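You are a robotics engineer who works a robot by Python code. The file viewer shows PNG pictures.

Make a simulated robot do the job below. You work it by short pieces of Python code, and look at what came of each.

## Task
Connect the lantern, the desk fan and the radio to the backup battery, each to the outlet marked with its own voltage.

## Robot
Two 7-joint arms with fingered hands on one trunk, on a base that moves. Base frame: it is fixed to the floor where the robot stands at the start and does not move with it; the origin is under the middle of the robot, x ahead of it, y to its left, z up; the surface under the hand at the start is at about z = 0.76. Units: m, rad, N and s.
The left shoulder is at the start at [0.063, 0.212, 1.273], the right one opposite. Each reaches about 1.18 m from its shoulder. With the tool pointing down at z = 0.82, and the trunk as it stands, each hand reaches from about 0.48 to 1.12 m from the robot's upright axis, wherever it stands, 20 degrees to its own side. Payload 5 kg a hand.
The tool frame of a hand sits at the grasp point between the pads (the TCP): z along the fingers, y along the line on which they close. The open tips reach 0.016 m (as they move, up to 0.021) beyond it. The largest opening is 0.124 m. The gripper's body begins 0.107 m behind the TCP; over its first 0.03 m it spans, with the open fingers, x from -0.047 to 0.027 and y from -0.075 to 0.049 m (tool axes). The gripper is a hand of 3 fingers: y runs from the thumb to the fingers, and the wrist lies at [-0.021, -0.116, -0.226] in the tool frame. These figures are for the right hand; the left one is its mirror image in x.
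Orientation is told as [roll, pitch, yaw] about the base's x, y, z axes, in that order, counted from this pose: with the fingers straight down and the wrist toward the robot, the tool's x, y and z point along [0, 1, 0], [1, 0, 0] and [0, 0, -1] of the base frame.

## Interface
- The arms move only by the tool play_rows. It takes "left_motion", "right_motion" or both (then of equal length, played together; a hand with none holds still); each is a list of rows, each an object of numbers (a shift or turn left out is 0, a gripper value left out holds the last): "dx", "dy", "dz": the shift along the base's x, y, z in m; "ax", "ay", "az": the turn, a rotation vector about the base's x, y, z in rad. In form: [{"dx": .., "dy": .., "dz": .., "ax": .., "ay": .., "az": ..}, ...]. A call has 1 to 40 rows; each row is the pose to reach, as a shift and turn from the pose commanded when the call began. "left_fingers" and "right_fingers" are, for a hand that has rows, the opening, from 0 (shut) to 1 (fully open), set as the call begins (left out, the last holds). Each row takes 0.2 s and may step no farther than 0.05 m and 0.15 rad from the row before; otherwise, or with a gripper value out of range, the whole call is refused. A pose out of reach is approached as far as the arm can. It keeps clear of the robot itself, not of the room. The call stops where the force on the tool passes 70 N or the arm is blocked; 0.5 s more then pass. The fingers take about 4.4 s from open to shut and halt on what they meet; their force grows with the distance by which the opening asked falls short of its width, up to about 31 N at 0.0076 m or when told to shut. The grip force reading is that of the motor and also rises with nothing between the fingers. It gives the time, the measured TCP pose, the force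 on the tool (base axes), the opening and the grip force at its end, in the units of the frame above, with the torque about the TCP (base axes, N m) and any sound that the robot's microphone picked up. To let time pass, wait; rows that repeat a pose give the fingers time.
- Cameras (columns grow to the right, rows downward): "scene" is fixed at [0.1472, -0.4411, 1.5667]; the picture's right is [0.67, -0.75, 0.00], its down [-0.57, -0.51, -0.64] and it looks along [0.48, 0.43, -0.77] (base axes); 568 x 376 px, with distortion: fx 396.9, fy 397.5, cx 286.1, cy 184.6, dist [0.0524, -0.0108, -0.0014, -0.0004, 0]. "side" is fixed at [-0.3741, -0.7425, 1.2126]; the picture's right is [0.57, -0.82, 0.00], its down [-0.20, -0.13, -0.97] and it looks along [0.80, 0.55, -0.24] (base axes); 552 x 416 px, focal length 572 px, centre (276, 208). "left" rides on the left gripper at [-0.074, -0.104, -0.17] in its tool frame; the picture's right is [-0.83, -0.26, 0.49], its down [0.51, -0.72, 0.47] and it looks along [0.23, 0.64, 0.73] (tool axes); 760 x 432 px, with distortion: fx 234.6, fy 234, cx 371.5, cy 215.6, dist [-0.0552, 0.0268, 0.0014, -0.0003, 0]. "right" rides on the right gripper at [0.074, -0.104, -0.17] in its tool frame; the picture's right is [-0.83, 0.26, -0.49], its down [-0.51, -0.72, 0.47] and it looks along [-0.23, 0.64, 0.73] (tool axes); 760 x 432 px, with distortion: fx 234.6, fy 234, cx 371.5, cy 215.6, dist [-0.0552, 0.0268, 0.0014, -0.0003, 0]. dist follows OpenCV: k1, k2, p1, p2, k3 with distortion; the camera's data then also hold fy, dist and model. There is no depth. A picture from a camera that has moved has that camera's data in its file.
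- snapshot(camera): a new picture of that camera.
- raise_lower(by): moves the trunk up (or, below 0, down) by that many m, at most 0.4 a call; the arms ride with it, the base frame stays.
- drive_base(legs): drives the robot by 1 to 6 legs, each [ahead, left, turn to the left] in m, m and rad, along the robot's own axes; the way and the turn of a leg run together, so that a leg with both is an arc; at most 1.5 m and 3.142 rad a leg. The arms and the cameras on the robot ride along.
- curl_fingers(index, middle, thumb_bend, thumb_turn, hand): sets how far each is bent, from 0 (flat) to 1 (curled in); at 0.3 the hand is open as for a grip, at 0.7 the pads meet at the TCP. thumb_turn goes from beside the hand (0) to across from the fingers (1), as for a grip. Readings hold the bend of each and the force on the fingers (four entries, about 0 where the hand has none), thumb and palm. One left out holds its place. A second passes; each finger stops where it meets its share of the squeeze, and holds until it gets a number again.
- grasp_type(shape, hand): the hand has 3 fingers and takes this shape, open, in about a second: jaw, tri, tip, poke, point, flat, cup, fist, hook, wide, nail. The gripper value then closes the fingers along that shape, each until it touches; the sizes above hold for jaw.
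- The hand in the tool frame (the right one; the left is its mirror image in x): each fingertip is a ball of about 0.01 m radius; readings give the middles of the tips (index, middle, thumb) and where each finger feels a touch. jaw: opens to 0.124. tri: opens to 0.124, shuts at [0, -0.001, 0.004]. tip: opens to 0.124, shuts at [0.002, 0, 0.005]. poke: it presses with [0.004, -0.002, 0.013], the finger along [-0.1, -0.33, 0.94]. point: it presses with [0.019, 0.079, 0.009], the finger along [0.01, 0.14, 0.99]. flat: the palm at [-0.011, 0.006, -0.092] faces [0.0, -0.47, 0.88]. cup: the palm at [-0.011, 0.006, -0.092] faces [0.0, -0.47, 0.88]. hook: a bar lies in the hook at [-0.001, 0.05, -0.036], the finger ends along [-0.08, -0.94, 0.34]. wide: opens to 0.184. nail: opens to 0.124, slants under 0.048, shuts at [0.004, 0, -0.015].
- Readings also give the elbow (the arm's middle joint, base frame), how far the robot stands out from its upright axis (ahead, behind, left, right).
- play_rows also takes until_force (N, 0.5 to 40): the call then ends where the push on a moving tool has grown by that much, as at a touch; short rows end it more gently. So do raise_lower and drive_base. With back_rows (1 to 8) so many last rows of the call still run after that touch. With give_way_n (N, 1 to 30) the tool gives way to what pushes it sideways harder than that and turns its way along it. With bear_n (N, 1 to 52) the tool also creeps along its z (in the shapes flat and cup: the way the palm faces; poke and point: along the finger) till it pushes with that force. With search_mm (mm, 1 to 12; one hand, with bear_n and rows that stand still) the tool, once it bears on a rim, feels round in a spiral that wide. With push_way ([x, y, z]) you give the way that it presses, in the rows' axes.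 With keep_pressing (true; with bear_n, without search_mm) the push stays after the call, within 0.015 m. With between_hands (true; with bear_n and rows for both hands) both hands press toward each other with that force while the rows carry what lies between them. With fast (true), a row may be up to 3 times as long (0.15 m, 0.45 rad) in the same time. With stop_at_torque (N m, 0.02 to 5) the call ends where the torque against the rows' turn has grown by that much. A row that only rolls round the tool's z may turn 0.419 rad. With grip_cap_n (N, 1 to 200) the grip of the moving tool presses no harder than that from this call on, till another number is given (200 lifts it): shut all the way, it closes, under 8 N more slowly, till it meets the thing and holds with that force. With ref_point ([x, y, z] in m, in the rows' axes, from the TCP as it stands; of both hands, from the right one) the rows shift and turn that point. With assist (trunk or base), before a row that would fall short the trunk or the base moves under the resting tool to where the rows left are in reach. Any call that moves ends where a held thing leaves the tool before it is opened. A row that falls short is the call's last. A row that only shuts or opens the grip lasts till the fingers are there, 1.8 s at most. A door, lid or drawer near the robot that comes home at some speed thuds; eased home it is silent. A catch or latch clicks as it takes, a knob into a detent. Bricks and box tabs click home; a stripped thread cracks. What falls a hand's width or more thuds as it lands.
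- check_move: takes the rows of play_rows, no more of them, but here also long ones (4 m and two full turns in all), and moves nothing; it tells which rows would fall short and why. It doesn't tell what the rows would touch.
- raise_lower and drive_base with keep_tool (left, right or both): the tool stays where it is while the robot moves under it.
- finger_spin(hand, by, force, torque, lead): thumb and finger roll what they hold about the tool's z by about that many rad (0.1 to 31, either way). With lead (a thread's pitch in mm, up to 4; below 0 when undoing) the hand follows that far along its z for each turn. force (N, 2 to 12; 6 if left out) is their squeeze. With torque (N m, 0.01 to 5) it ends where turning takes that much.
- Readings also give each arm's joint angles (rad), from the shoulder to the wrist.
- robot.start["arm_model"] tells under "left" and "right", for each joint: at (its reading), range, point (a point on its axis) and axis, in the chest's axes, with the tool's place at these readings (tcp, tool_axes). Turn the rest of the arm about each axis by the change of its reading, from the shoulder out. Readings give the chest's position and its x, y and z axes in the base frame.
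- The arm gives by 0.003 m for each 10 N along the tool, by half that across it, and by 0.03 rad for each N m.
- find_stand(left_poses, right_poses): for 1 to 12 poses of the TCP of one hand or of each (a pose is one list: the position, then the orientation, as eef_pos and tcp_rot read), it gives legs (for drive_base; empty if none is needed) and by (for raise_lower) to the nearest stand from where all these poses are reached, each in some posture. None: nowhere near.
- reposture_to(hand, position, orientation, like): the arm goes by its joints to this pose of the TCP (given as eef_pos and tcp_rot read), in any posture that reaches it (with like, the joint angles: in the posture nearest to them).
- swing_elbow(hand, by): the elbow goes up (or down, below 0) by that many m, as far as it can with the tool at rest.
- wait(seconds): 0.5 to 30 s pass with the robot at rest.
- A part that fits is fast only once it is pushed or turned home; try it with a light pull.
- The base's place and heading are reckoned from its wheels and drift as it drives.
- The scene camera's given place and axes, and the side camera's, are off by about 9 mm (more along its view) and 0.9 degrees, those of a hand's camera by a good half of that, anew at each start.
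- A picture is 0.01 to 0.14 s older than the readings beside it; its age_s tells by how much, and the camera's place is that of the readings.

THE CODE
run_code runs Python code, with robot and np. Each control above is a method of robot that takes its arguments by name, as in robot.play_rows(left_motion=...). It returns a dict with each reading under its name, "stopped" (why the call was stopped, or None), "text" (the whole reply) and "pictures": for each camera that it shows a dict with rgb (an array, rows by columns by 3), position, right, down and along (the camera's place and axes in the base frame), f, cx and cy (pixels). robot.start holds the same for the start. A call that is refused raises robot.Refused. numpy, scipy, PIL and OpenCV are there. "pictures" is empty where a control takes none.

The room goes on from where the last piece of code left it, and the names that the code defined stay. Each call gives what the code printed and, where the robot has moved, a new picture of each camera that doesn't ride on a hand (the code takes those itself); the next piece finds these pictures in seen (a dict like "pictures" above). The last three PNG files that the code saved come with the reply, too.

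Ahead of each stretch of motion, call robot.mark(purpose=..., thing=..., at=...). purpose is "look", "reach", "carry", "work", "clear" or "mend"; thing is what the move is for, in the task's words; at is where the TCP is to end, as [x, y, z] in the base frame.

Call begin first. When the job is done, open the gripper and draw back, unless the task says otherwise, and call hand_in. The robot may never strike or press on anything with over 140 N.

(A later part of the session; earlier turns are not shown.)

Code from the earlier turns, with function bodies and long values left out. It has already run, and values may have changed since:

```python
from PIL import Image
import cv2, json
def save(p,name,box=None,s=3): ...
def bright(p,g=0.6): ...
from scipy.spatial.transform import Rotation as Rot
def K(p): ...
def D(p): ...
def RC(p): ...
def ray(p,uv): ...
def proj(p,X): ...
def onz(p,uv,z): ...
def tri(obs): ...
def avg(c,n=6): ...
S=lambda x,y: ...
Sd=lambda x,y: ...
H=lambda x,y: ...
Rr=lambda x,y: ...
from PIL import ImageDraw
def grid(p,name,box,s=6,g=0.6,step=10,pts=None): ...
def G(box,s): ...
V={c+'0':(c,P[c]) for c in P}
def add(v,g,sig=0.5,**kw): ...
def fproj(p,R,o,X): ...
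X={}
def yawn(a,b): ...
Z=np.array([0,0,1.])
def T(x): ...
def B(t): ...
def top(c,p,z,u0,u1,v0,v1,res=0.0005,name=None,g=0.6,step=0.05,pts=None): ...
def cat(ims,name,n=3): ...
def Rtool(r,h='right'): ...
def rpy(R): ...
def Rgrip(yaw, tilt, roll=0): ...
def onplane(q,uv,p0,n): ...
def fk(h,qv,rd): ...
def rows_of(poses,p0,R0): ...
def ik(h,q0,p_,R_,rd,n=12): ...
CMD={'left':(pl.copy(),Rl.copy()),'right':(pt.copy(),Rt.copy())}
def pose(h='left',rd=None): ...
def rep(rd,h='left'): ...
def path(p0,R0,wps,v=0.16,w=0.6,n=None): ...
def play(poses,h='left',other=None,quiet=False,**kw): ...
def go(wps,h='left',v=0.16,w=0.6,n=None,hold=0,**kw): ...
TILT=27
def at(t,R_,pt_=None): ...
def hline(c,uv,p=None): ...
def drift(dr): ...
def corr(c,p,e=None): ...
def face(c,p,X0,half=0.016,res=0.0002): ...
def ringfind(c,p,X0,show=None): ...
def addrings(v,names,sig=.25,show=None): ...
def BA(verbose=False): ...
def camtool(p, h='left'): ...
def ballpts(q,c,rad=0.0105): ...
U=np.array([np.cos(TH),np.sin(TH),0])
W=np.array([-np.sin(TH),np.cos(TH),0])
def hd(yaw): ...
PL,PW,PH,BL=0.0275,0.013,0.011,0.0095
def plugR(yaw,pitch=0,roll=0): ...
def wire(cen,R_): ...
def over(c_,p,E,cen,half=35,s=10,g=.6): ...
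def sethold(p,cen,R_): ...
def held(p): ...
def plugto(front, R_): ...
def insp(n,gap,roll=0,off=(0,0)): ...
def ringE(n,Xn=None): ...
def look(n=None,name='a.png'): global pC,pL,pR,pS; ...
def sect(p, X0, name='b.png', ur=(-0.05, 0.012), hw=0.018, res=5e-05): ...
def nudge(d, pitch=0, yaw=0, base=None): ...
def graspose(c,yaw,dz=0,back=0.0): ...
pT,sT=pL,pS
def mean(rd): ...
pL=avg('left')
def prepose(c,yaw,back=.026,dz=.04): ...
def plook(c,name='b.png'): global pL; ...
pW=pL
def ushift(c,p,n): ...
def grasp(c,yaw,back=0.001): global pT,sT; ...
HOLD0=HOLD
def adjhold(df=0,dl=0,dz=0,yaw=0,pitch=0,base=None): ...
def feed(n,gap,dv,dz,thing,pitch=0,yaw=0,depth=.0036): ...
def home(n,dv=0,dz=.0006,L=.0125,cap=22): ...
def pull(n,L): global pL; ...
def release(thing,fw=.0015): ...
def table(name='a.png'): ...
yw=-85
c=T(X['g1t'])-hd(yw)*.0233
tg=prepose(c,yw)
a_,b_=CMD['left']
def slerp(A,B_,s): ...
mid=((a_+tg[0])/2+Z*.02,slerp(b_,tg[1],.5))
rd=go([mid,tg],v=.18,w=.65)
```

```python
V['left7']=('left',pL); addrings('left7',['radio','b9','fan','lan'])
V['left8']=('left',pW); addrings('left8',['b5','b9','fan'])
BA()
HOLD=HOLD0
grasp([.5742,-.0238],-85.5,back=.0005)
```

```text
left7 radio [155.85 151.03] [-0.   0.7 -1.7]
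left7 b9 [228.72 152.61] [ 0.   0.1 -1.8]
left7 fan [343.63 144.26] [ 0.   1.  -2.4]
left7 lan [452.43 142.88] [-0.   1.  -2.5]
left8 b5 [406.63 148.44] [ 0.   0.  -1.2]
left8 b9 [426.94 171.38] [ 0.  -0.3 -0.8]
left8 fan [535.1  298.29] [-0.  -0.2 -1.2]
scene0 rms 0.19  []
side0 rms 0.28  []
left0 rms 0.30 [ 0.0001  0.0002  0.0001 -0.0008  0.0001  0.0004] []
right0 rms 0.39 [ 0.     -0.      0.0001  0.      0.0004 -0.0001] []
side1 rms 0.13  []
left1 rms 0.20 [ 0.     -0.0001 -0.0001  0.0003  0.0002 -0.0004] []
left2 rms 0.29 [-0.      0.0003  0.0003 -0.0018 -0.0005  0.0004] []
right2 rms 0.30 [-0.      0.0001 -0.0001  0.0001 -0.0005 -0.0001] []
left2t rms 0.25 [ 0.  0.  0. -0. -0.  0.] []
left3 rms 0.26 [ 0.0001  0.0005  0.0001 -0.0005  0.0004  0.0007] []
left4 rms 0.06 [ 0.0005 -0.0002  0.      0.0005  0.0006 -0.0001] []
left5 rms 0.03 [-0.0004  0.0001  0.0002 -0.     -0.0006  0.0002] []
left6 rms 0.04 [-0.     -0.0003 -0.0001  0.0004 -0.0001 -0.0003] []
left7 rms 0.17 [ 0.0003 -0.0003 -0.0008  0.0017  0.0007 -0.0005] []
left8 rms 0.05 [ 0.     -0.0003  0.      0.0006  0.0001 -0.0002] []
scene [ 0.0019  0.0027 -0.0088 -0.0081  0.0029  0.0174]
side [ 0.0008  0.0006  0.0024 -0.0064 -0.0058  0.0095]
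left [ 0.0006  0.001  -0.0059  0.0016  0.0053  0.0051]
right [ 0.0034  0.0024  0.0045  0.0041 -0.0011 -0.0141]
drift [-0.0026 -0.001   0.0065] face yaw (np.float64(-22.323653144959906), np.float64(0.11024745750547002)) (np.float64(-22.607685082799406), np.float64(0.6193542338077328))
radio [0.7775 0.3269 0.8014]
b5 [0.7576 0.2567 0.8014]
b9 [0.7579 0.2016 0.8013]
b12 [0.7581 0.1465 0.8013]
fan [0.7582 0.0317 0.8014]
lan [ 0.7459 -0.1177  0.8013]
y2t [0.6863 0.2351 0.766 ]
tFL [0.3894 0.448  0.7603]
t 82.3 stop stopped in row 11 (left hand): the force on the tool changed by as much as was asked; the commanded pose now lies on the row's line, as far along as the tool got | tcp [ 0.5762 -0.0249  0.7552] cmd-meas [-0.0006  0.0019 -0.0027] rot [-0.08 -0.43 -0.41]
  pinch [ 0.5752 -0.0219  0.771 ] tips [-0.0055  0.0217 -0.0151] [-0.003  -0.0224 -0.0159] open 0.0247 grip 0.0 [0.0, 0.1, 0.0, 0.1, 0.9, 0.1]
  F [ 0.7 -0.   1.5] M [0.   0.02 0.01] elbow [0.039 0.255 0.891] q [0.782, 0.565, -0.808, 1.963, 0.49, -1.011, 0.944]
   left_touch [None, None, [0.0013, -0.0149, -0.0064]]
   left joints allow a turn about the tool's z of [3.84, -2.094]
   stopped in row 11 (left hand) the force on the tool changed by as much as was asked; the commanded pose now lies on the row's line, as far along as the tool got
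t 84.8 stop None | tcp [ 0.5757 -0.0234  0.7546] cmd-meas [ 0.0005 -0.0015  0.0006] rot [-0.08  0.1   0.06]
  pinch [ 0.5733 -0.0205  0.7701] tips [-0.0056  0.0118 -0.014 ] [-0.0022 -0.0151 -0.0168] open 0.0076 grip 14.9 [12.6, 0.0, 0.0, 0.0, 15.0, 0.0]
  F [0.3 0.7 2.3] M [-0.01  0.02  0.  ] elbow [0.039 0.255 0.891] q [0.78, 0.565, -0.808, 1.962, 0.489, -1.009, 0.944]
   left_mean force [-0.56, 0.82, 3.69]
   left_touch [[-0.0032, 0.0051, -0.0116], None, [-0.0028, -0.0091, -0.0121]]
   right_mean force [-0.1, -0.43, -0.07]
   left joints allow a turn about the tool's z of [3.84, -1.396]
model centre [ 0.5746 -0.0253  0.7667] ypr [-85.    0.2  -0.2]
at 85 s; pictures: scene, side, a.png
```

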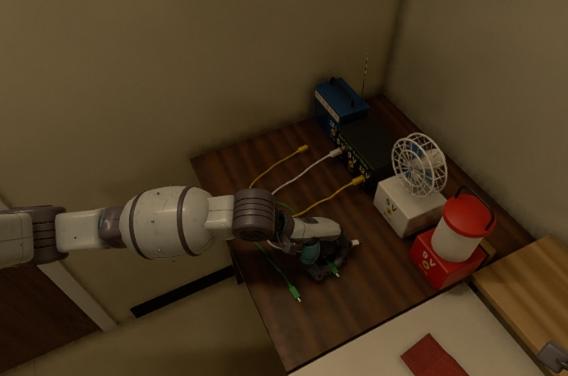

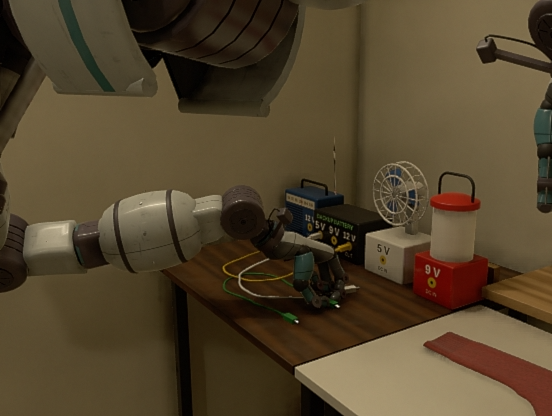

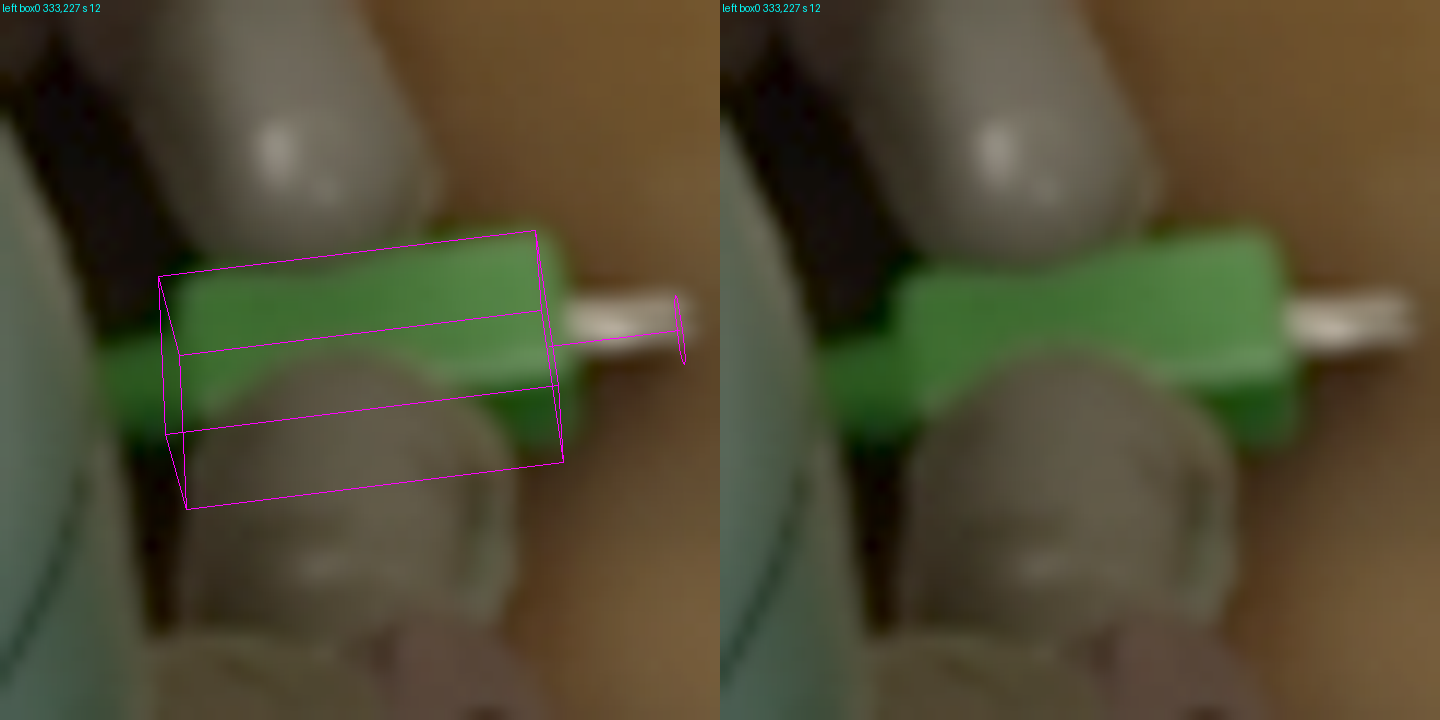

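```python
HOLD=adjhold(.0011,.0005,-.0003,base=HOLD0)
cen,R_=held(pT); pR=avg('right',4); pS=avg('side',4)
def front_view(c,p,x0):
    q=corr(c,p); res=.00015; a,b=np.meshgrid(np.arange(-.075,.075,res),np.arange(.06,-.02,-res))
    a0,Rt_=camtool(pT); up=-Rt_[:,2]/np.cos(np.radians(TILT))
    Xs=cen+Rt_[:,0]*x0+a.ravel()[:,None]*Rt_[:,1]+(b.ravel()[:,None]-Rt_[2,0]*x0)*up
    uv=fproj(q,RC(q),q['position'],Xs).astype(np.float32)
    I=Image.fromarray(bright(cv2.remap(p['rgb'],uv[:,0].reshape(a.shape),uv[:,1].reshape(a.shape),cv2.INTER_CUBIC),.45)); d=ImageDraw.Draw(I)
    for k in range(-70,71,10):
        d.text(((k/1e3+.075)/res-6,2),str(k),fill='cyan')
        for m in range(-10,60,10):
            x,y=(k/1e3+.075)/res,(.06-m/1e3)/res; d.line([(x-2,y),(x+2,y)],fill='cyan');d.line([(x,y-2),(x,y+2)],fill='cyan'); d.text((2,y-5),str(m),fill='cyan')
    return I
cat([front_view('side',pS,-.011),front_view('right',pR,-.011)],'a.png',1)
a0,Rt_=camtool(pT)
print('IP disc',(onplane(corr('left',pT),(373,293),a0-Rt_[:,0]*.0155,Rt_[:,0])-cen)@R_)
grid(pT,'b.png',(290,160,410,340),6,g=.5)
```

```text
IP disc [ 0.0045 -0.0454  0.0291]
at 85 s; pictures: a.png, b.png
```

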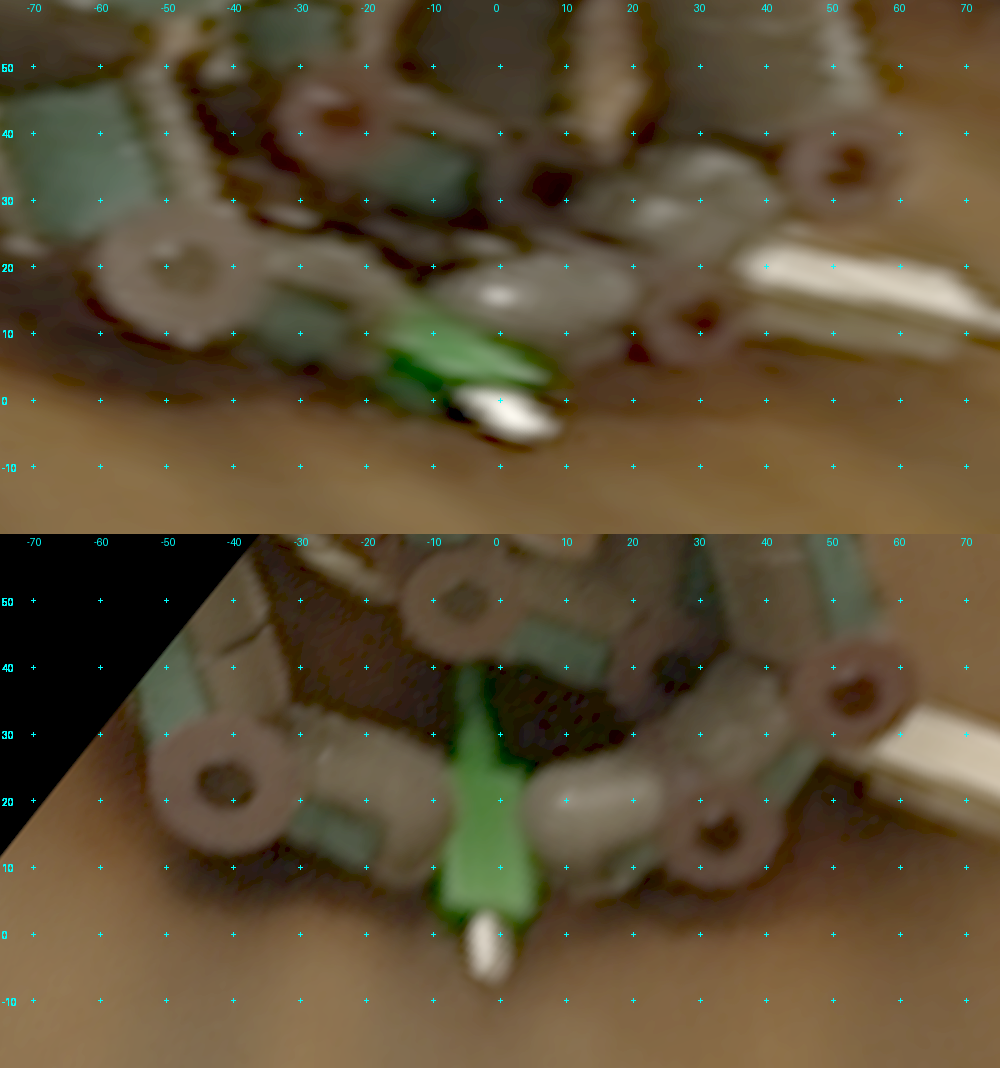

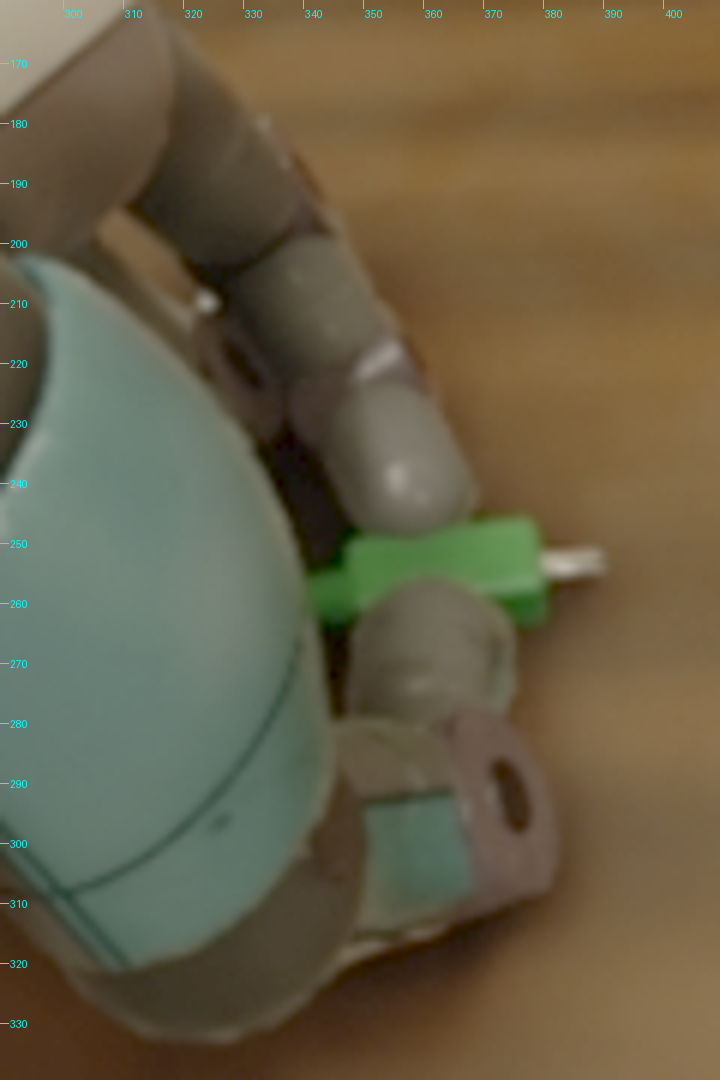

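```python
def via(t,yaw,roll=0):
    R_=plugR(yaw,0,roll); return plugto(B(t)+R_[:,0]*PL/2,R_)
a_,b_=CMD['left']; tg=insp('b9',BL+.005,roll=-9,off=(0,.0014))
robot.mark(purpose='carry',thing='green cable plug to the battery 9 V outlet',at=insp('b9',0,-9)[0].tolist())
up=[(a_+Z*h,b_) for h in (.003,.009,.017)]
wp=[via([.585,-.008,.812],-79),via([.637,.040,.83],-54,-2),via([.686,.110,.836],-24,-5),via([.710,.185,.830],-4,-8),via([.720,.2016,.811],0,-9),tg]
print(robot.check_move(left_motion=rows_of(wp,a_,b_))['text'])
rd=play(up+path(*up[-1],wp,v=.13,w=.6))
look('b9'); e=sect(pL,X['b9'])
```

```text
every row is in reach
left fingertips at the last pose, as now bent (base frame): [[0.754, -0.08, 0.804], [0.711, -0.079, 0.848], [0.744, -0.106, 0.809]]
t 89.5 stop None | tcp [0.7315 0.2012 0.7912] cmd-meas [-0.0021  0.0006  0.0005] rot [-0.05  0.    0.33]
  pinch [0.7296 0.2009 0.8076] tips [-0.0063  0.0121 -0.0158] [-0.0043 -0.0171 -0.0151] open 0.007 grip 7.1 [6.8, 0.1, 0.1, 0.0, 7.1, 0.1]
  F [-0.2  0.1  0.7] M [ 0.   -0.01  0.02] elbow [0.2   0.144 0.891] q [0.983, 0.185, -0.539, 1.503, -0.157, -1.655, 1.939]
   left_touch [[-0.0043, 0.005, -0.0138], None, [-0.004, -0.0083, -0.0162]]
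   left joints allow a turn about the tool's z of [6.283, -2.094]
plug front [0.7455 0.2    0.8016] tip [0.755  0.2    0.8017] ypr [ 0.1 -0.1 -9.1] socket [0.7579 0.2016 0.8013]
up in picture = [0.     0.9252 0.3794]
ring profile [(18, 9), (17, 9), (16, 8), (15, 6), (14, 6), (13, 9), (12, 10), (11, 11), (10, 11), (9, 14), (8, 20), (7, 25), (6, 30), (5, 34), (4, 36), (3, 35), (2, 35), (1, 32), (0, 29), (-1, 29), (-2, 30), (-3, 32), (-4, 35), (-5, 37), (-6, 38), (-7, 38), (-8, 36), (-9, 33), (-10, 27), (-11, 20), (-12, 15), (-13, 11), (-14, 9), (-15, 9), (-16, 9), (-17, 8)]
at 90 s; pictures: scene, side, a.png, b.png
```

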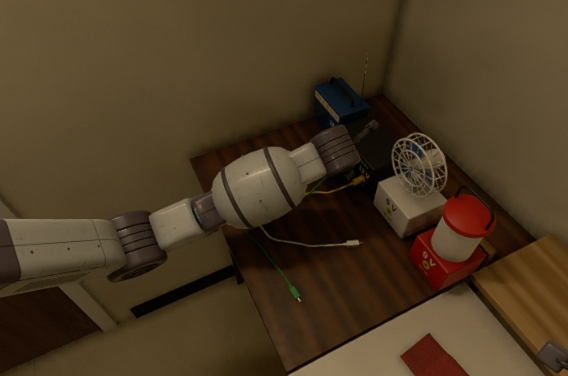

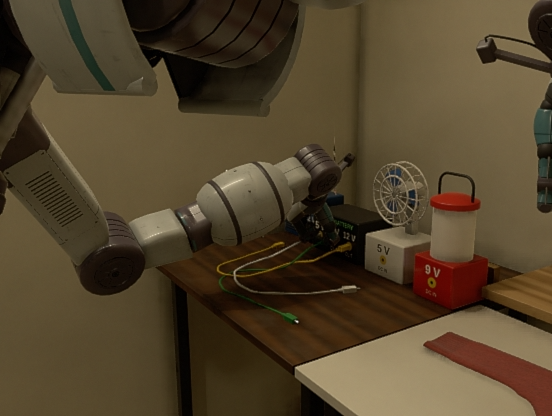

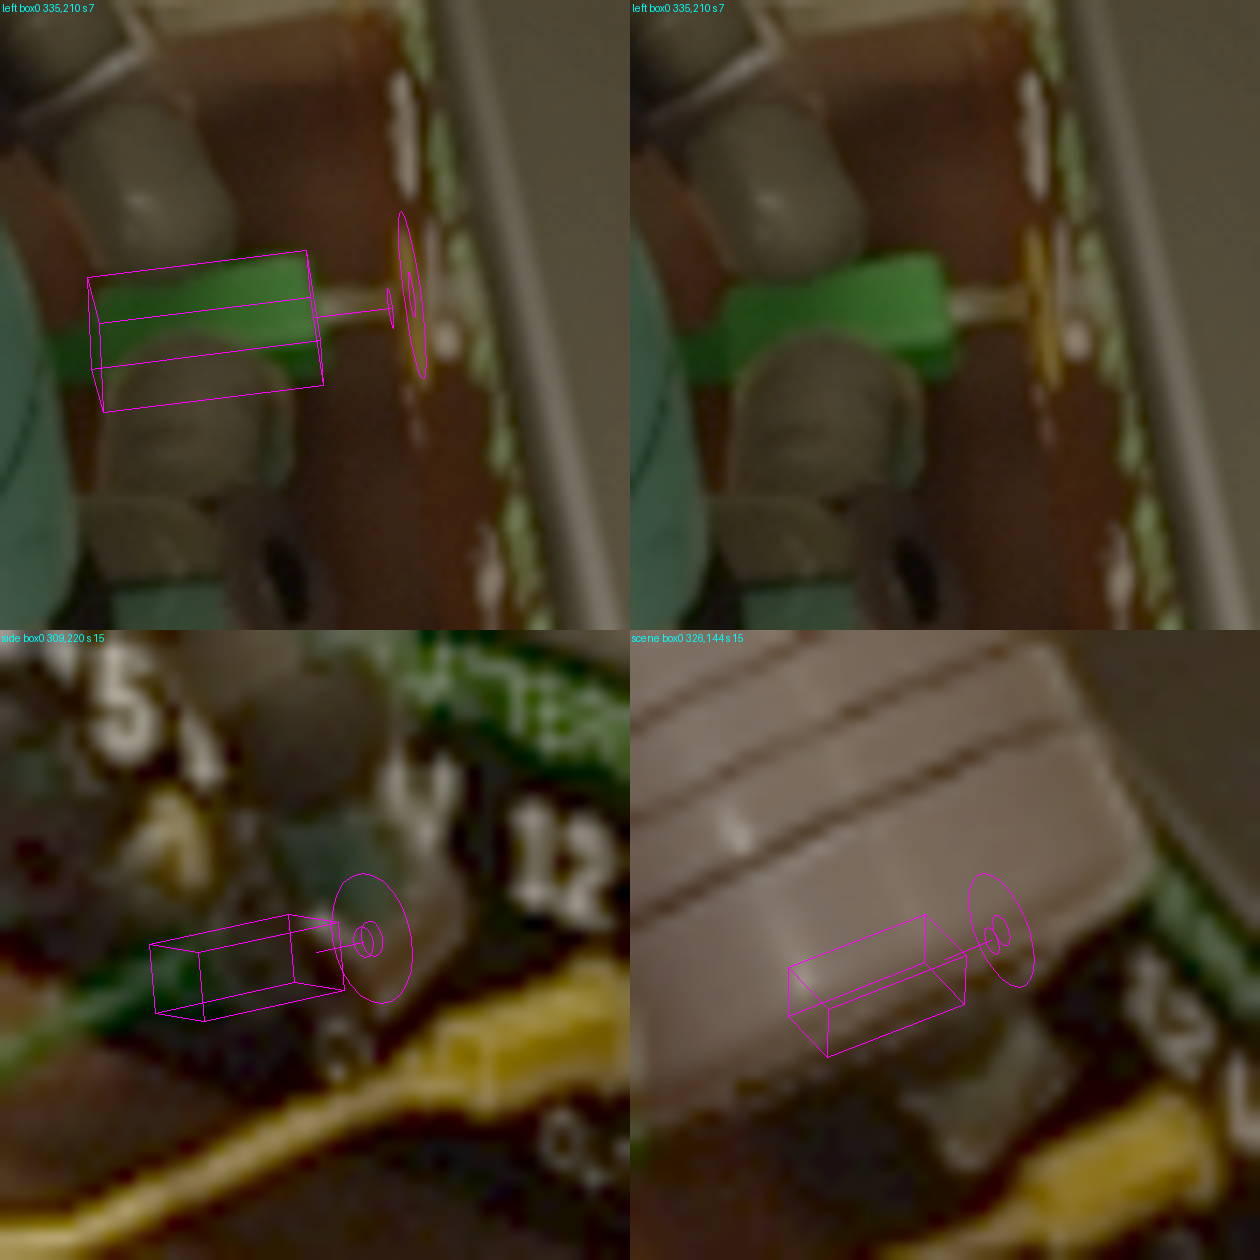

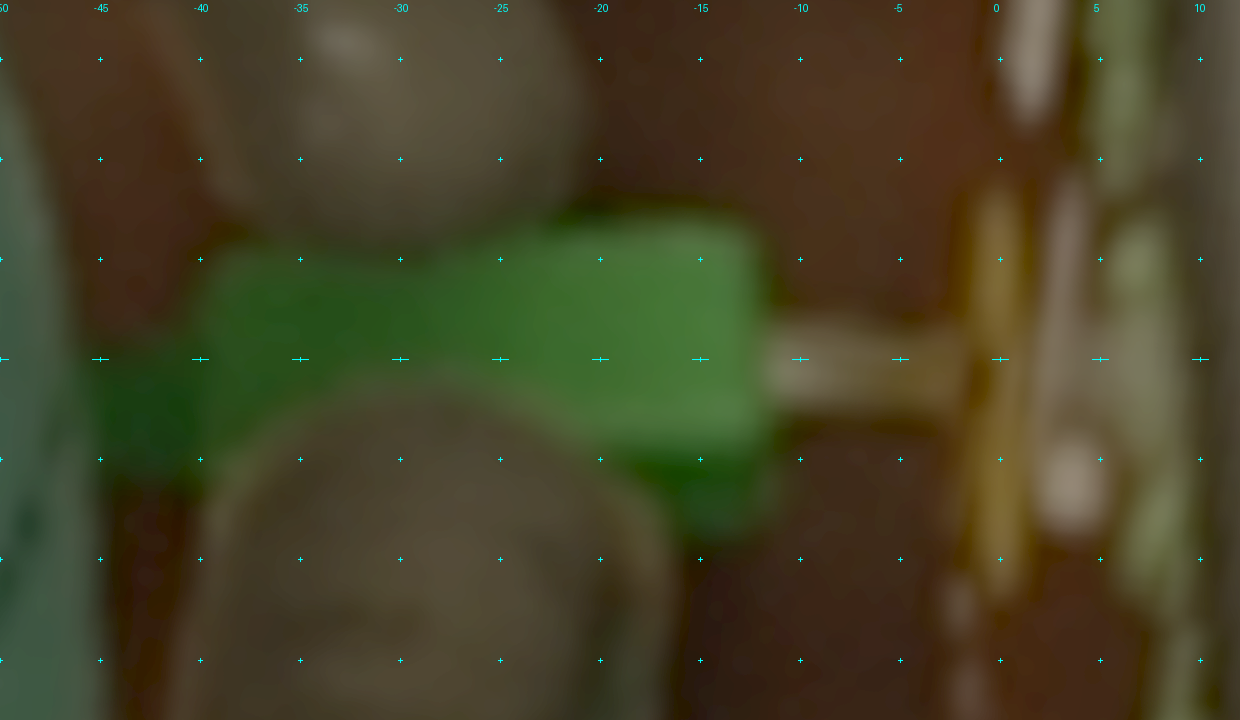

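```python
def others(n,name='a.png'):
    pR=avg('right',8); pS=avg('side',8)
    cen,R_=held(pL); E=wire(cen,R_)+ringE(n); f=cen+R_[:,0]*PL/2
    cat([over('right',pR,E,cen,35,10,.45),over('right',pR,[],cen,35,10,.45),over('side',pS,E,cen,17,20,.4),over('side',pS,[],cen,17,20,.4)],name,2)
others('b9')
```

```text
at 90 s; pictures: a.png
```

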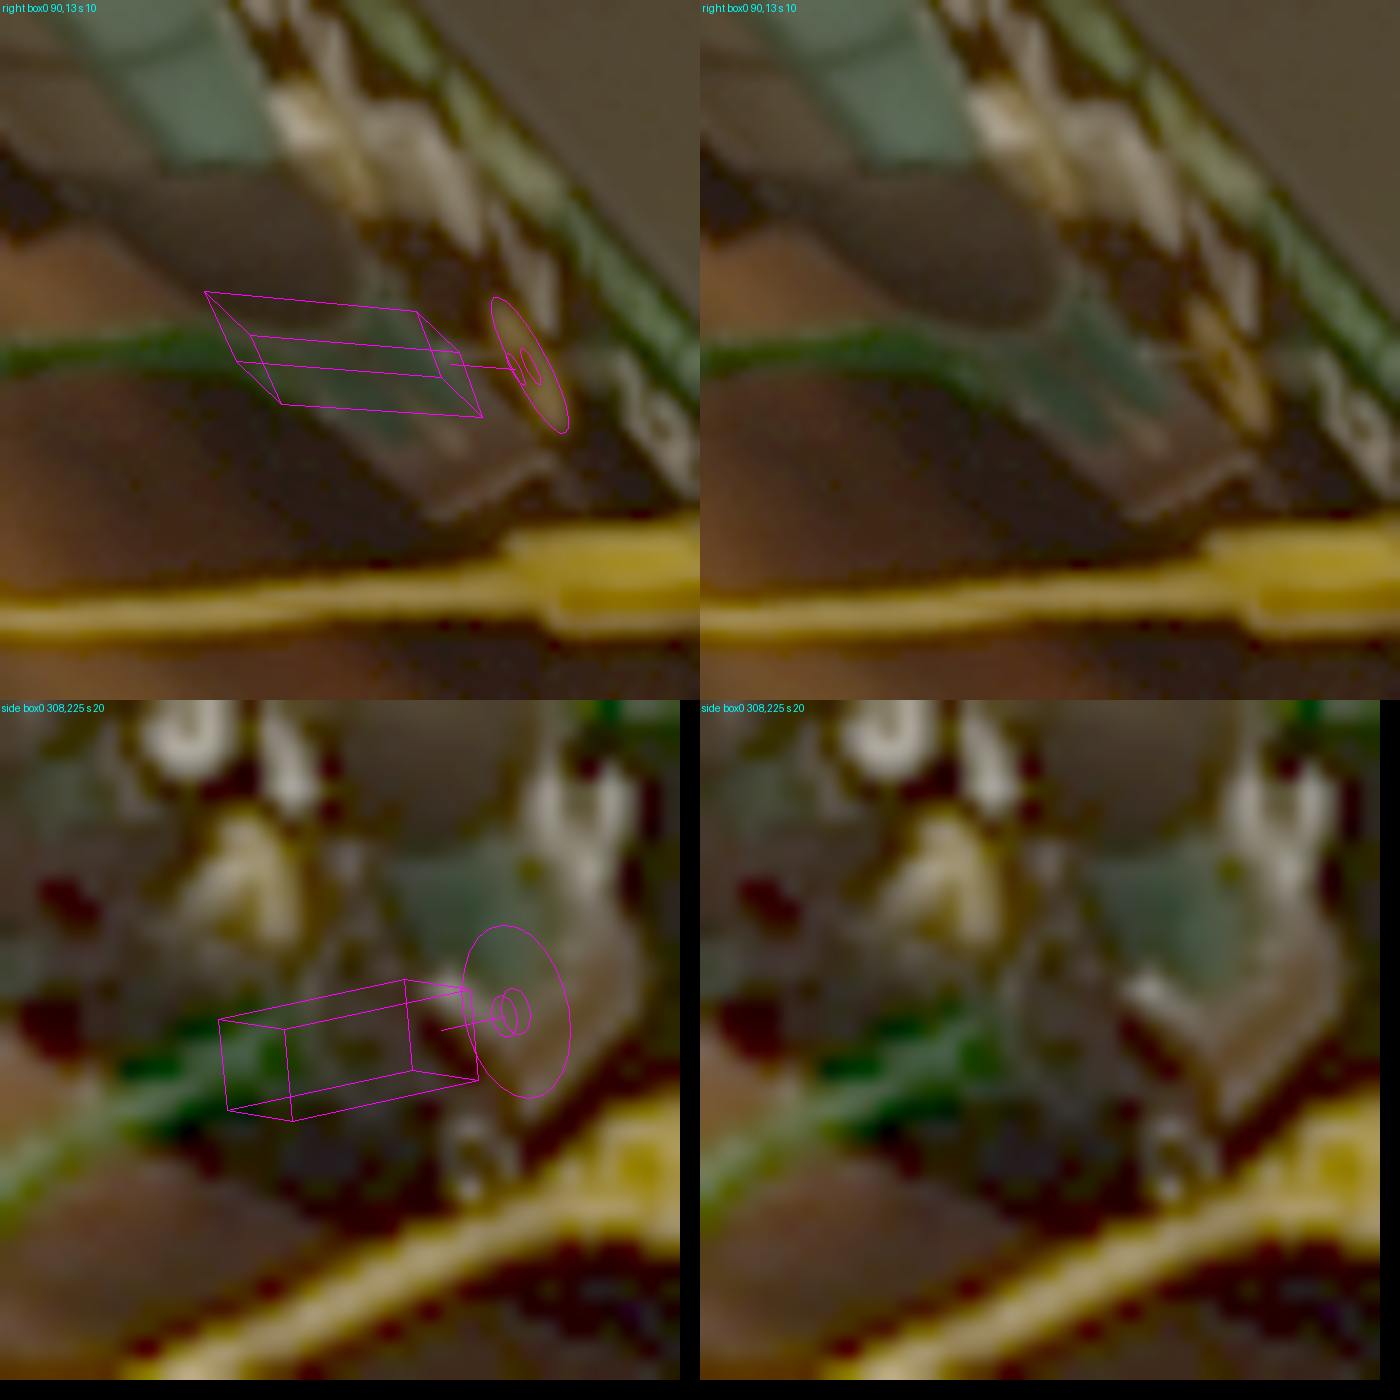

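```python
rd=feed('b9',.0023,-.0013,.0002,'green plug into the battery 9 V outlet',yaw=-3)
```

```text
t 91.2 stop None | tcp [0.7354 0.2016 0.7899] cmd-meas [-0.0001  0.0001  0.002 ] rot [0.05 0.13 0.  ]
  pinch [0.7324 0.2023 0.8058] tips [-0.006   0.0128 -0.0143] [-0.0025 -0.0159 -0.0168] open 0.0073 grip 6.9 [7.2, 0.1, 0.1, 0.1, 7.6, 0.1]
  F [-1.9 -0.6  0.6] M [ 0.01 -0.04  0.  ] elbow [0.204 0.148 0.892] q [0.984, 0.195, -0.541, 1.503, -0.136, -1.623, 1.902]
   left_mean force [-1.96, 0.53, 0.39]
   left_touch [[-0.0036, 0.005, -0.0134], None, [-0.004, -0.0082, -0.0156]]
   right_mean force [-0.11, 0.42, -0.21]
   left joints allow a turn about the tool's z of [6.283, -2.094]
mean [-2.0134 -0.2622  0.39  ]
plug front [0.75   0.2003 0.8021] tip [0.7594 0.1998 0.8022] ypr [-2.7 -0.3 -9.1] socket [0.7579 0.2016 0.8013]
up in picture = [-0.      0.9272  0.3746]
ring profile [(18, 10), (17, 10), (16, 10), (15, 10), (14, 9), (13, 9), (12, 9), (11, 8), (10, 10), (9, 15), (8, 19), (7, 24), (6, 26), (5, 29), (4, 30), (3, 31), (2, 32), (1, 29), (0, 28), (-1, 26), (-2, 26), (-3, 27), (-4, 29), (-5, 31), (-6, 33), (-7, 32), (-8, 30), (-9, 26), (-10, 22), (-11, 15), (-12, 11), (-13, 8), (-14, 7), (-15, 7), (-16, 7), (-17, 7)]
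at 91 s; pictures: scene, side, a.png, b.png
```

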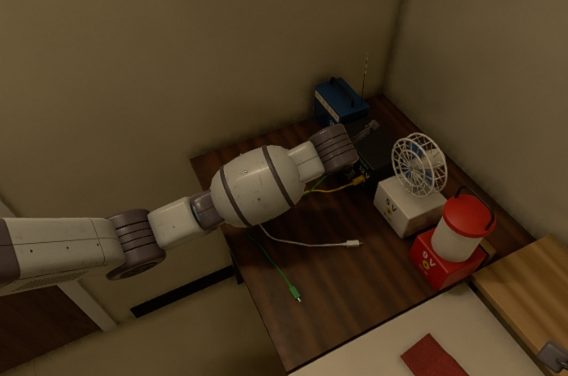

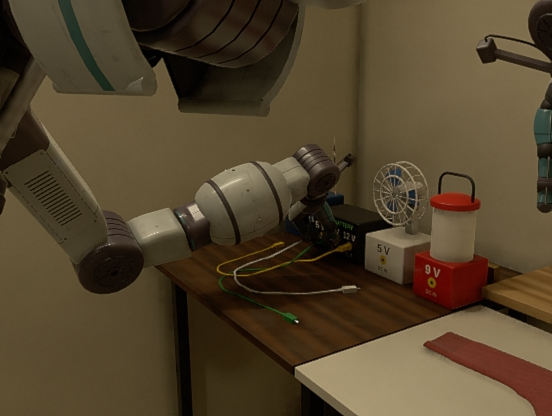

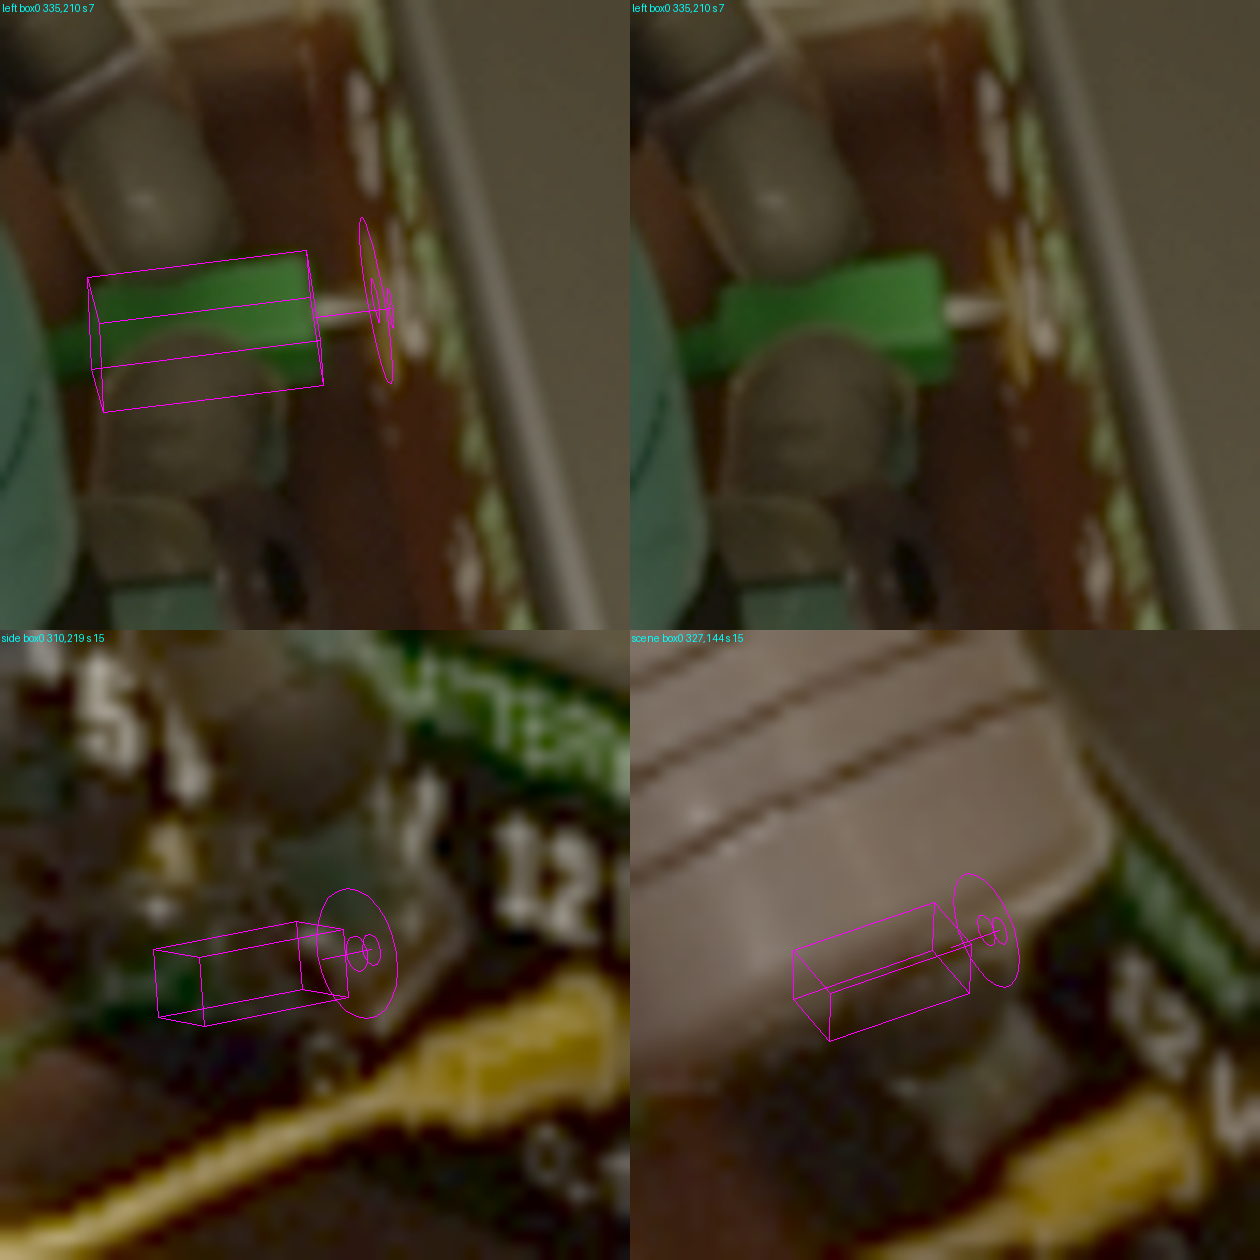

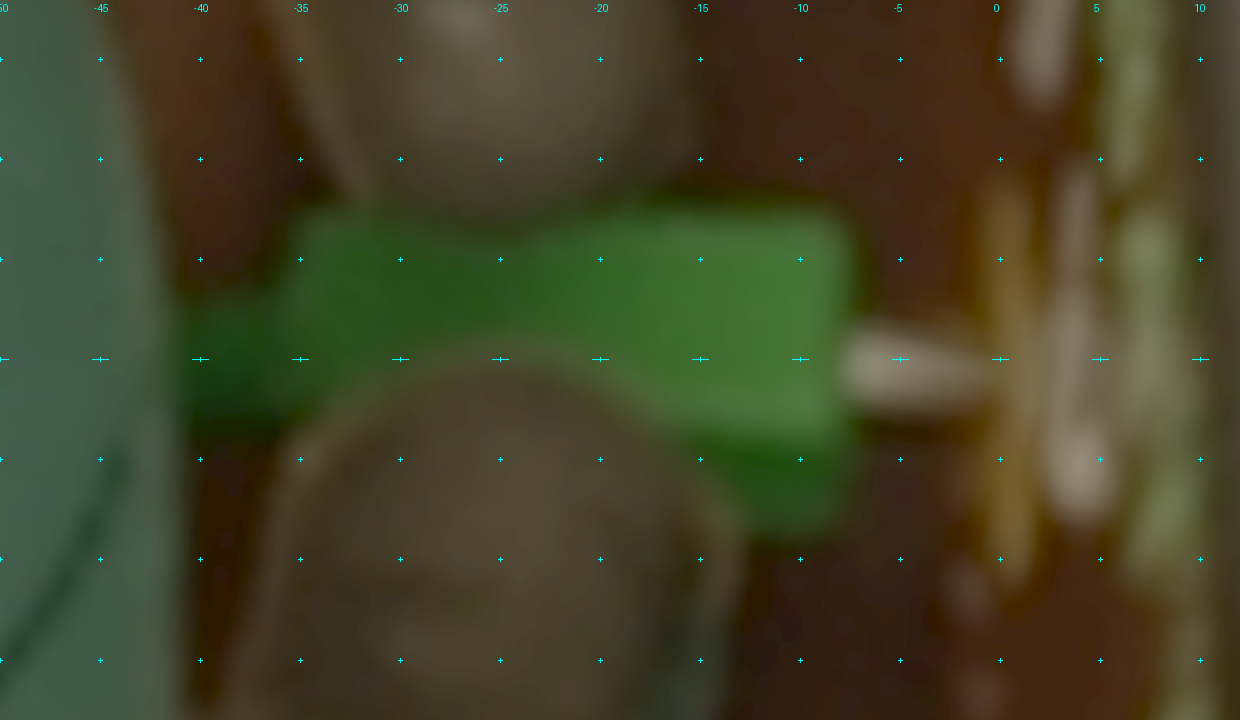

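```python
def pull(n,L):
    global pL
    a_,b_=CMD['left']
    rd=play([(a_-U*s,b_) for s in (L*.45,L*.85,L,L,L)],grip_cap_n=14)
    print('pull',mean(rd)); pL=avg('left',3); sect(pL,X[n],'b.png'); return rd
def seat(n,**kw):
    rd=home(n,**kw)
    if 'snap' in str(rd.get('heard')):
        F=-mean(rd)[0]; rd=pull(n,float(np.clip(F*.0005+.0018,.004,.009)))
    return rd
rd=seat('b9',dv=-.0003,dz=.0006,L=.0135,cap=21)
```

```text
t 92.9 stop None | tcp [0.7467 0.2008 0.7925] cmd-meas [0.0021 0.0006 0.    ] rot [ 0.03  0.24 -0.19]
  pinch [0.7436 0.2019 0.8081] tips [-0.0071  0.0122 -0.0135] [-0.0014 -0.0143 -0.0172] open 0.0065 grip 21.3 [19.1, 0.1, 0.0, 0.0, 18.8, 0.0]
  F [-10.3  -0.7  -0.2] M [-0.   -0.12  0.06] elbow [0.21  0.144 0.892] q [1.004, 0.178, -0.541, 1.468, -0.141, -1.613, 1.901]
   left_touch [[-0.0034, 0.0052, -0.0102], None, [-0.0017, -0.0073, -0.0117]]
   left joints allow a turn about the tool's z of [6.283, -2.094]
   heard snap
up in picture = [0.     0.9255 0.3787]
ring profile [(18, 7), (17, 6), (16, 5), (15, 4), (14, 4), (13, 5), (12, 5), (11, 5), (10, 5), (9, 6), (8, 10), (7, 13), (6, 8), (5, 6), (4, 5), (3, 4), (2, 6), (1, 7), (0, 7), (-1, 7), (-2, 7), (-3, 8), (-4, 9), (-5, 8), (-6, 9), (-7, 11), (-8, 12), (-9, 14), (-10, 10), (-11, 6), (-12, 5), (-13, 4), (-14, 4), (-15, 5), (-16, 5), (-17, 4)]
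t 94.0 stop None | tcp [0.7442 0.2008 0.7919] cmd-meas [-0.0023  0.0006  0.0006] rot [-0.02  0.18  0.17]
  pinch [0.742  0.2012 0.8077] tips [-0.0057  0.0121 -0.0139] [-0.0043 -0.0159 -0.0162] open 0.0066 grip 14.2 [13.3, 0.0, 0.0, 0.1, 15.0, 0.1]
  F [ 2.4 -1.4  0.9] M [ 0.05  0.01 -0.03] elbow [0.209 0.147 0.891] q [0.998, 0.182, -0.539, 1.478, -0.14, -1.616, 1.897]
   left_mean force [1.59, -2.26, 1.27]
   left_touch [[-0.0047, 0.0049, -0.0119], None, [-0.0028, -0.008, -0.0115]]
   right_mean force [-0.3, 0.22, 0.32]
   left joints allow a turn about the tool's z of [6.283, -2.094]
pull [ 2.3351 -1.4775  1.27  ]
up in picture = [0.     0.924  0.3823]
ring profile [(18, 13), (17, 13), (16, 12), (15, 12), (14, 13), (13, 14), (12, 11), (11, 11), (10, 12), (9, 13), (8, 17), (7, 22), (6, 21), (5, 18), (4, 16), (3, 14), (2, 13), (1, 14), (0, 14), (-1, 12), (-2, 12), (-3, 11), (-4, 9), (-5, 8), (-6, 8), (-7, 12), (-8, 19), (-9, 21), (-10, 18), (-11, 13), (-12, 11), (-13, 9), (-14, 8), (-15, 7), (-16, 7), (-17, 8)]
at 94 s; pictures: scene, side, a.png, b.png
```

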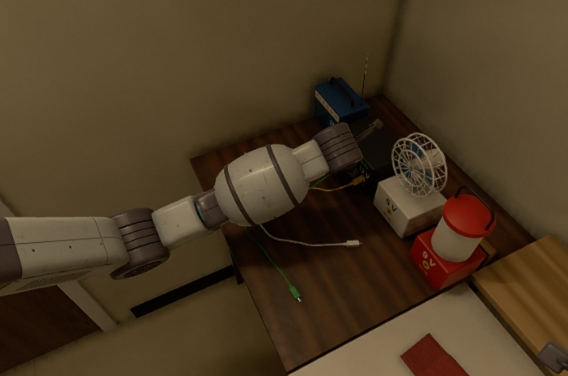

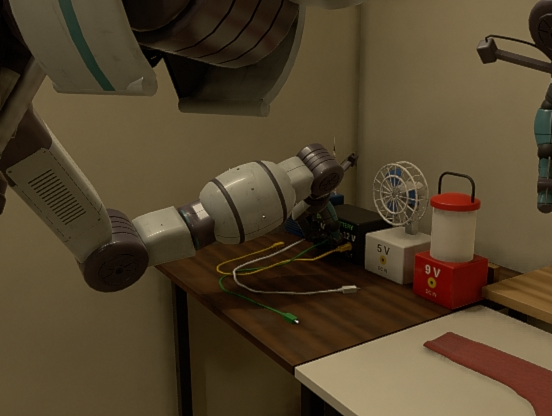

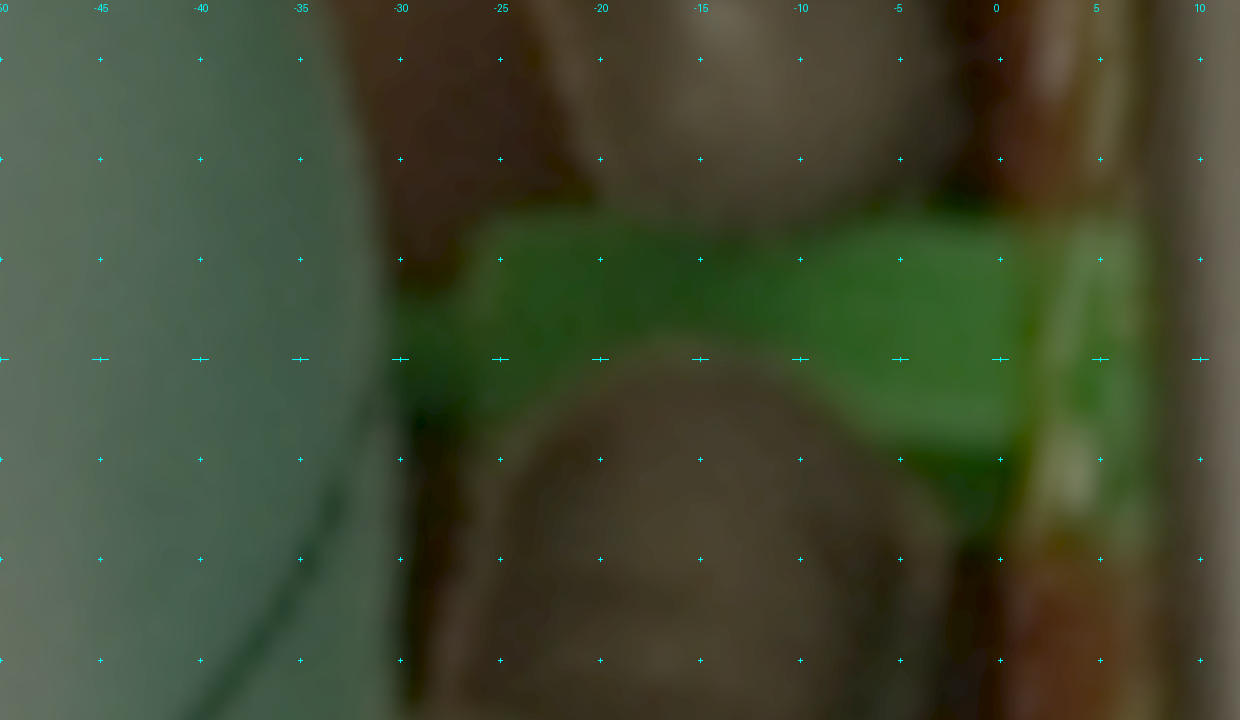

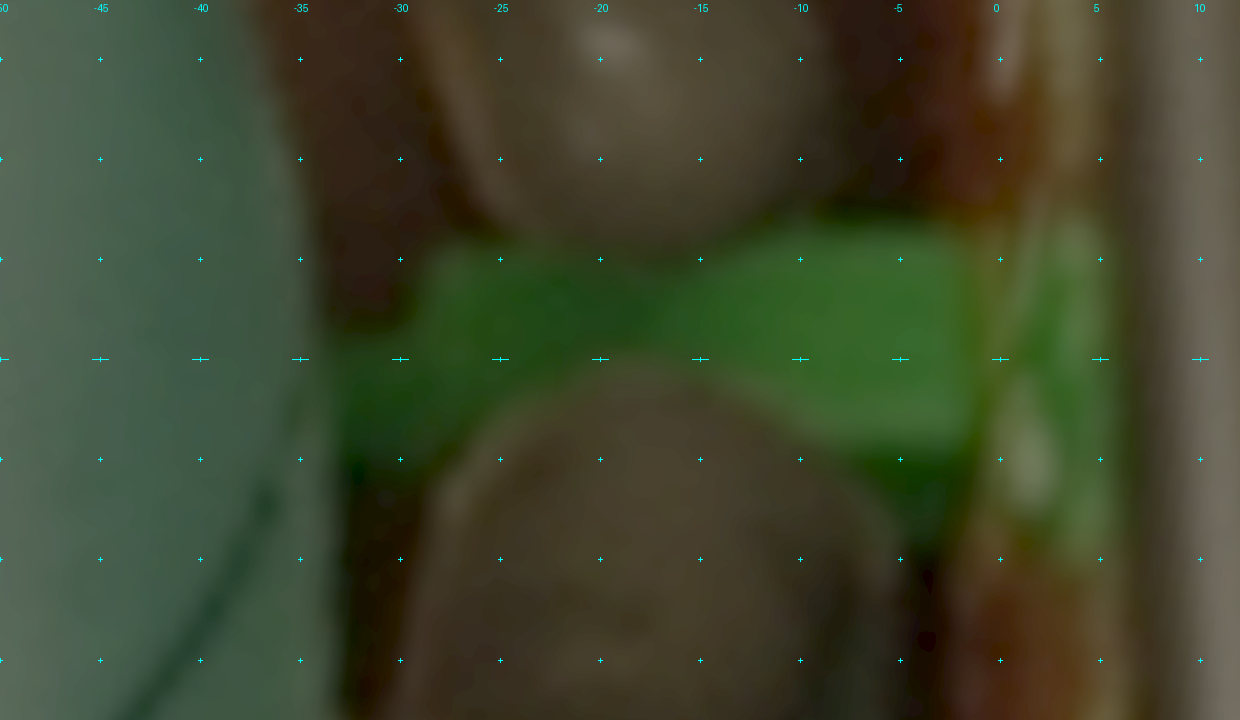

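```python
a_,b_=CMD['left']; a_=a_-W*.0015; up=(a_+Z*.03-U*.014,b_)
robot.mark(purpose='clear',thing='green cable plug',at=up[0].tolist())
rd=play([(a_+U*.001+W*.0008,b_),(a_+U*.001+Z*.0003,b_),(a_+Z*.002,b_),(a_+Z*.010-U*.003,b_),(a_+Z*.021-U*.008,b_),up],left_fingers=0.135)
table()
```

```text
t 95.7 stop None | tcp [0.7305 0.1985 0.8224] cmd-meas [-0.0027  0.0014  0.0001] rot [ 0.04  0.19 -0.  ]
  pinch [0.727  0.2005 0.8375] tips [-0.0049  0.0197 -0.0143] [-0.0027 -0.0198 -0.0161] open 0.0171 grip 0.0 [0.0, 0.0, 0.0, 0.0, 0.0, 0.0]
  F [ 0.2 -0.  -0.5] M [-0.07  0.01 -0.01] elbow [0.204 0.156 0.894] q [0.998, 0.202, -0.534, 1.564, -0.124, -1.689, 1.883]
   left joints allow a turn about the tool's z of [2.094, -1.571]
at 96 s; pictures: scene, side, a.png
```

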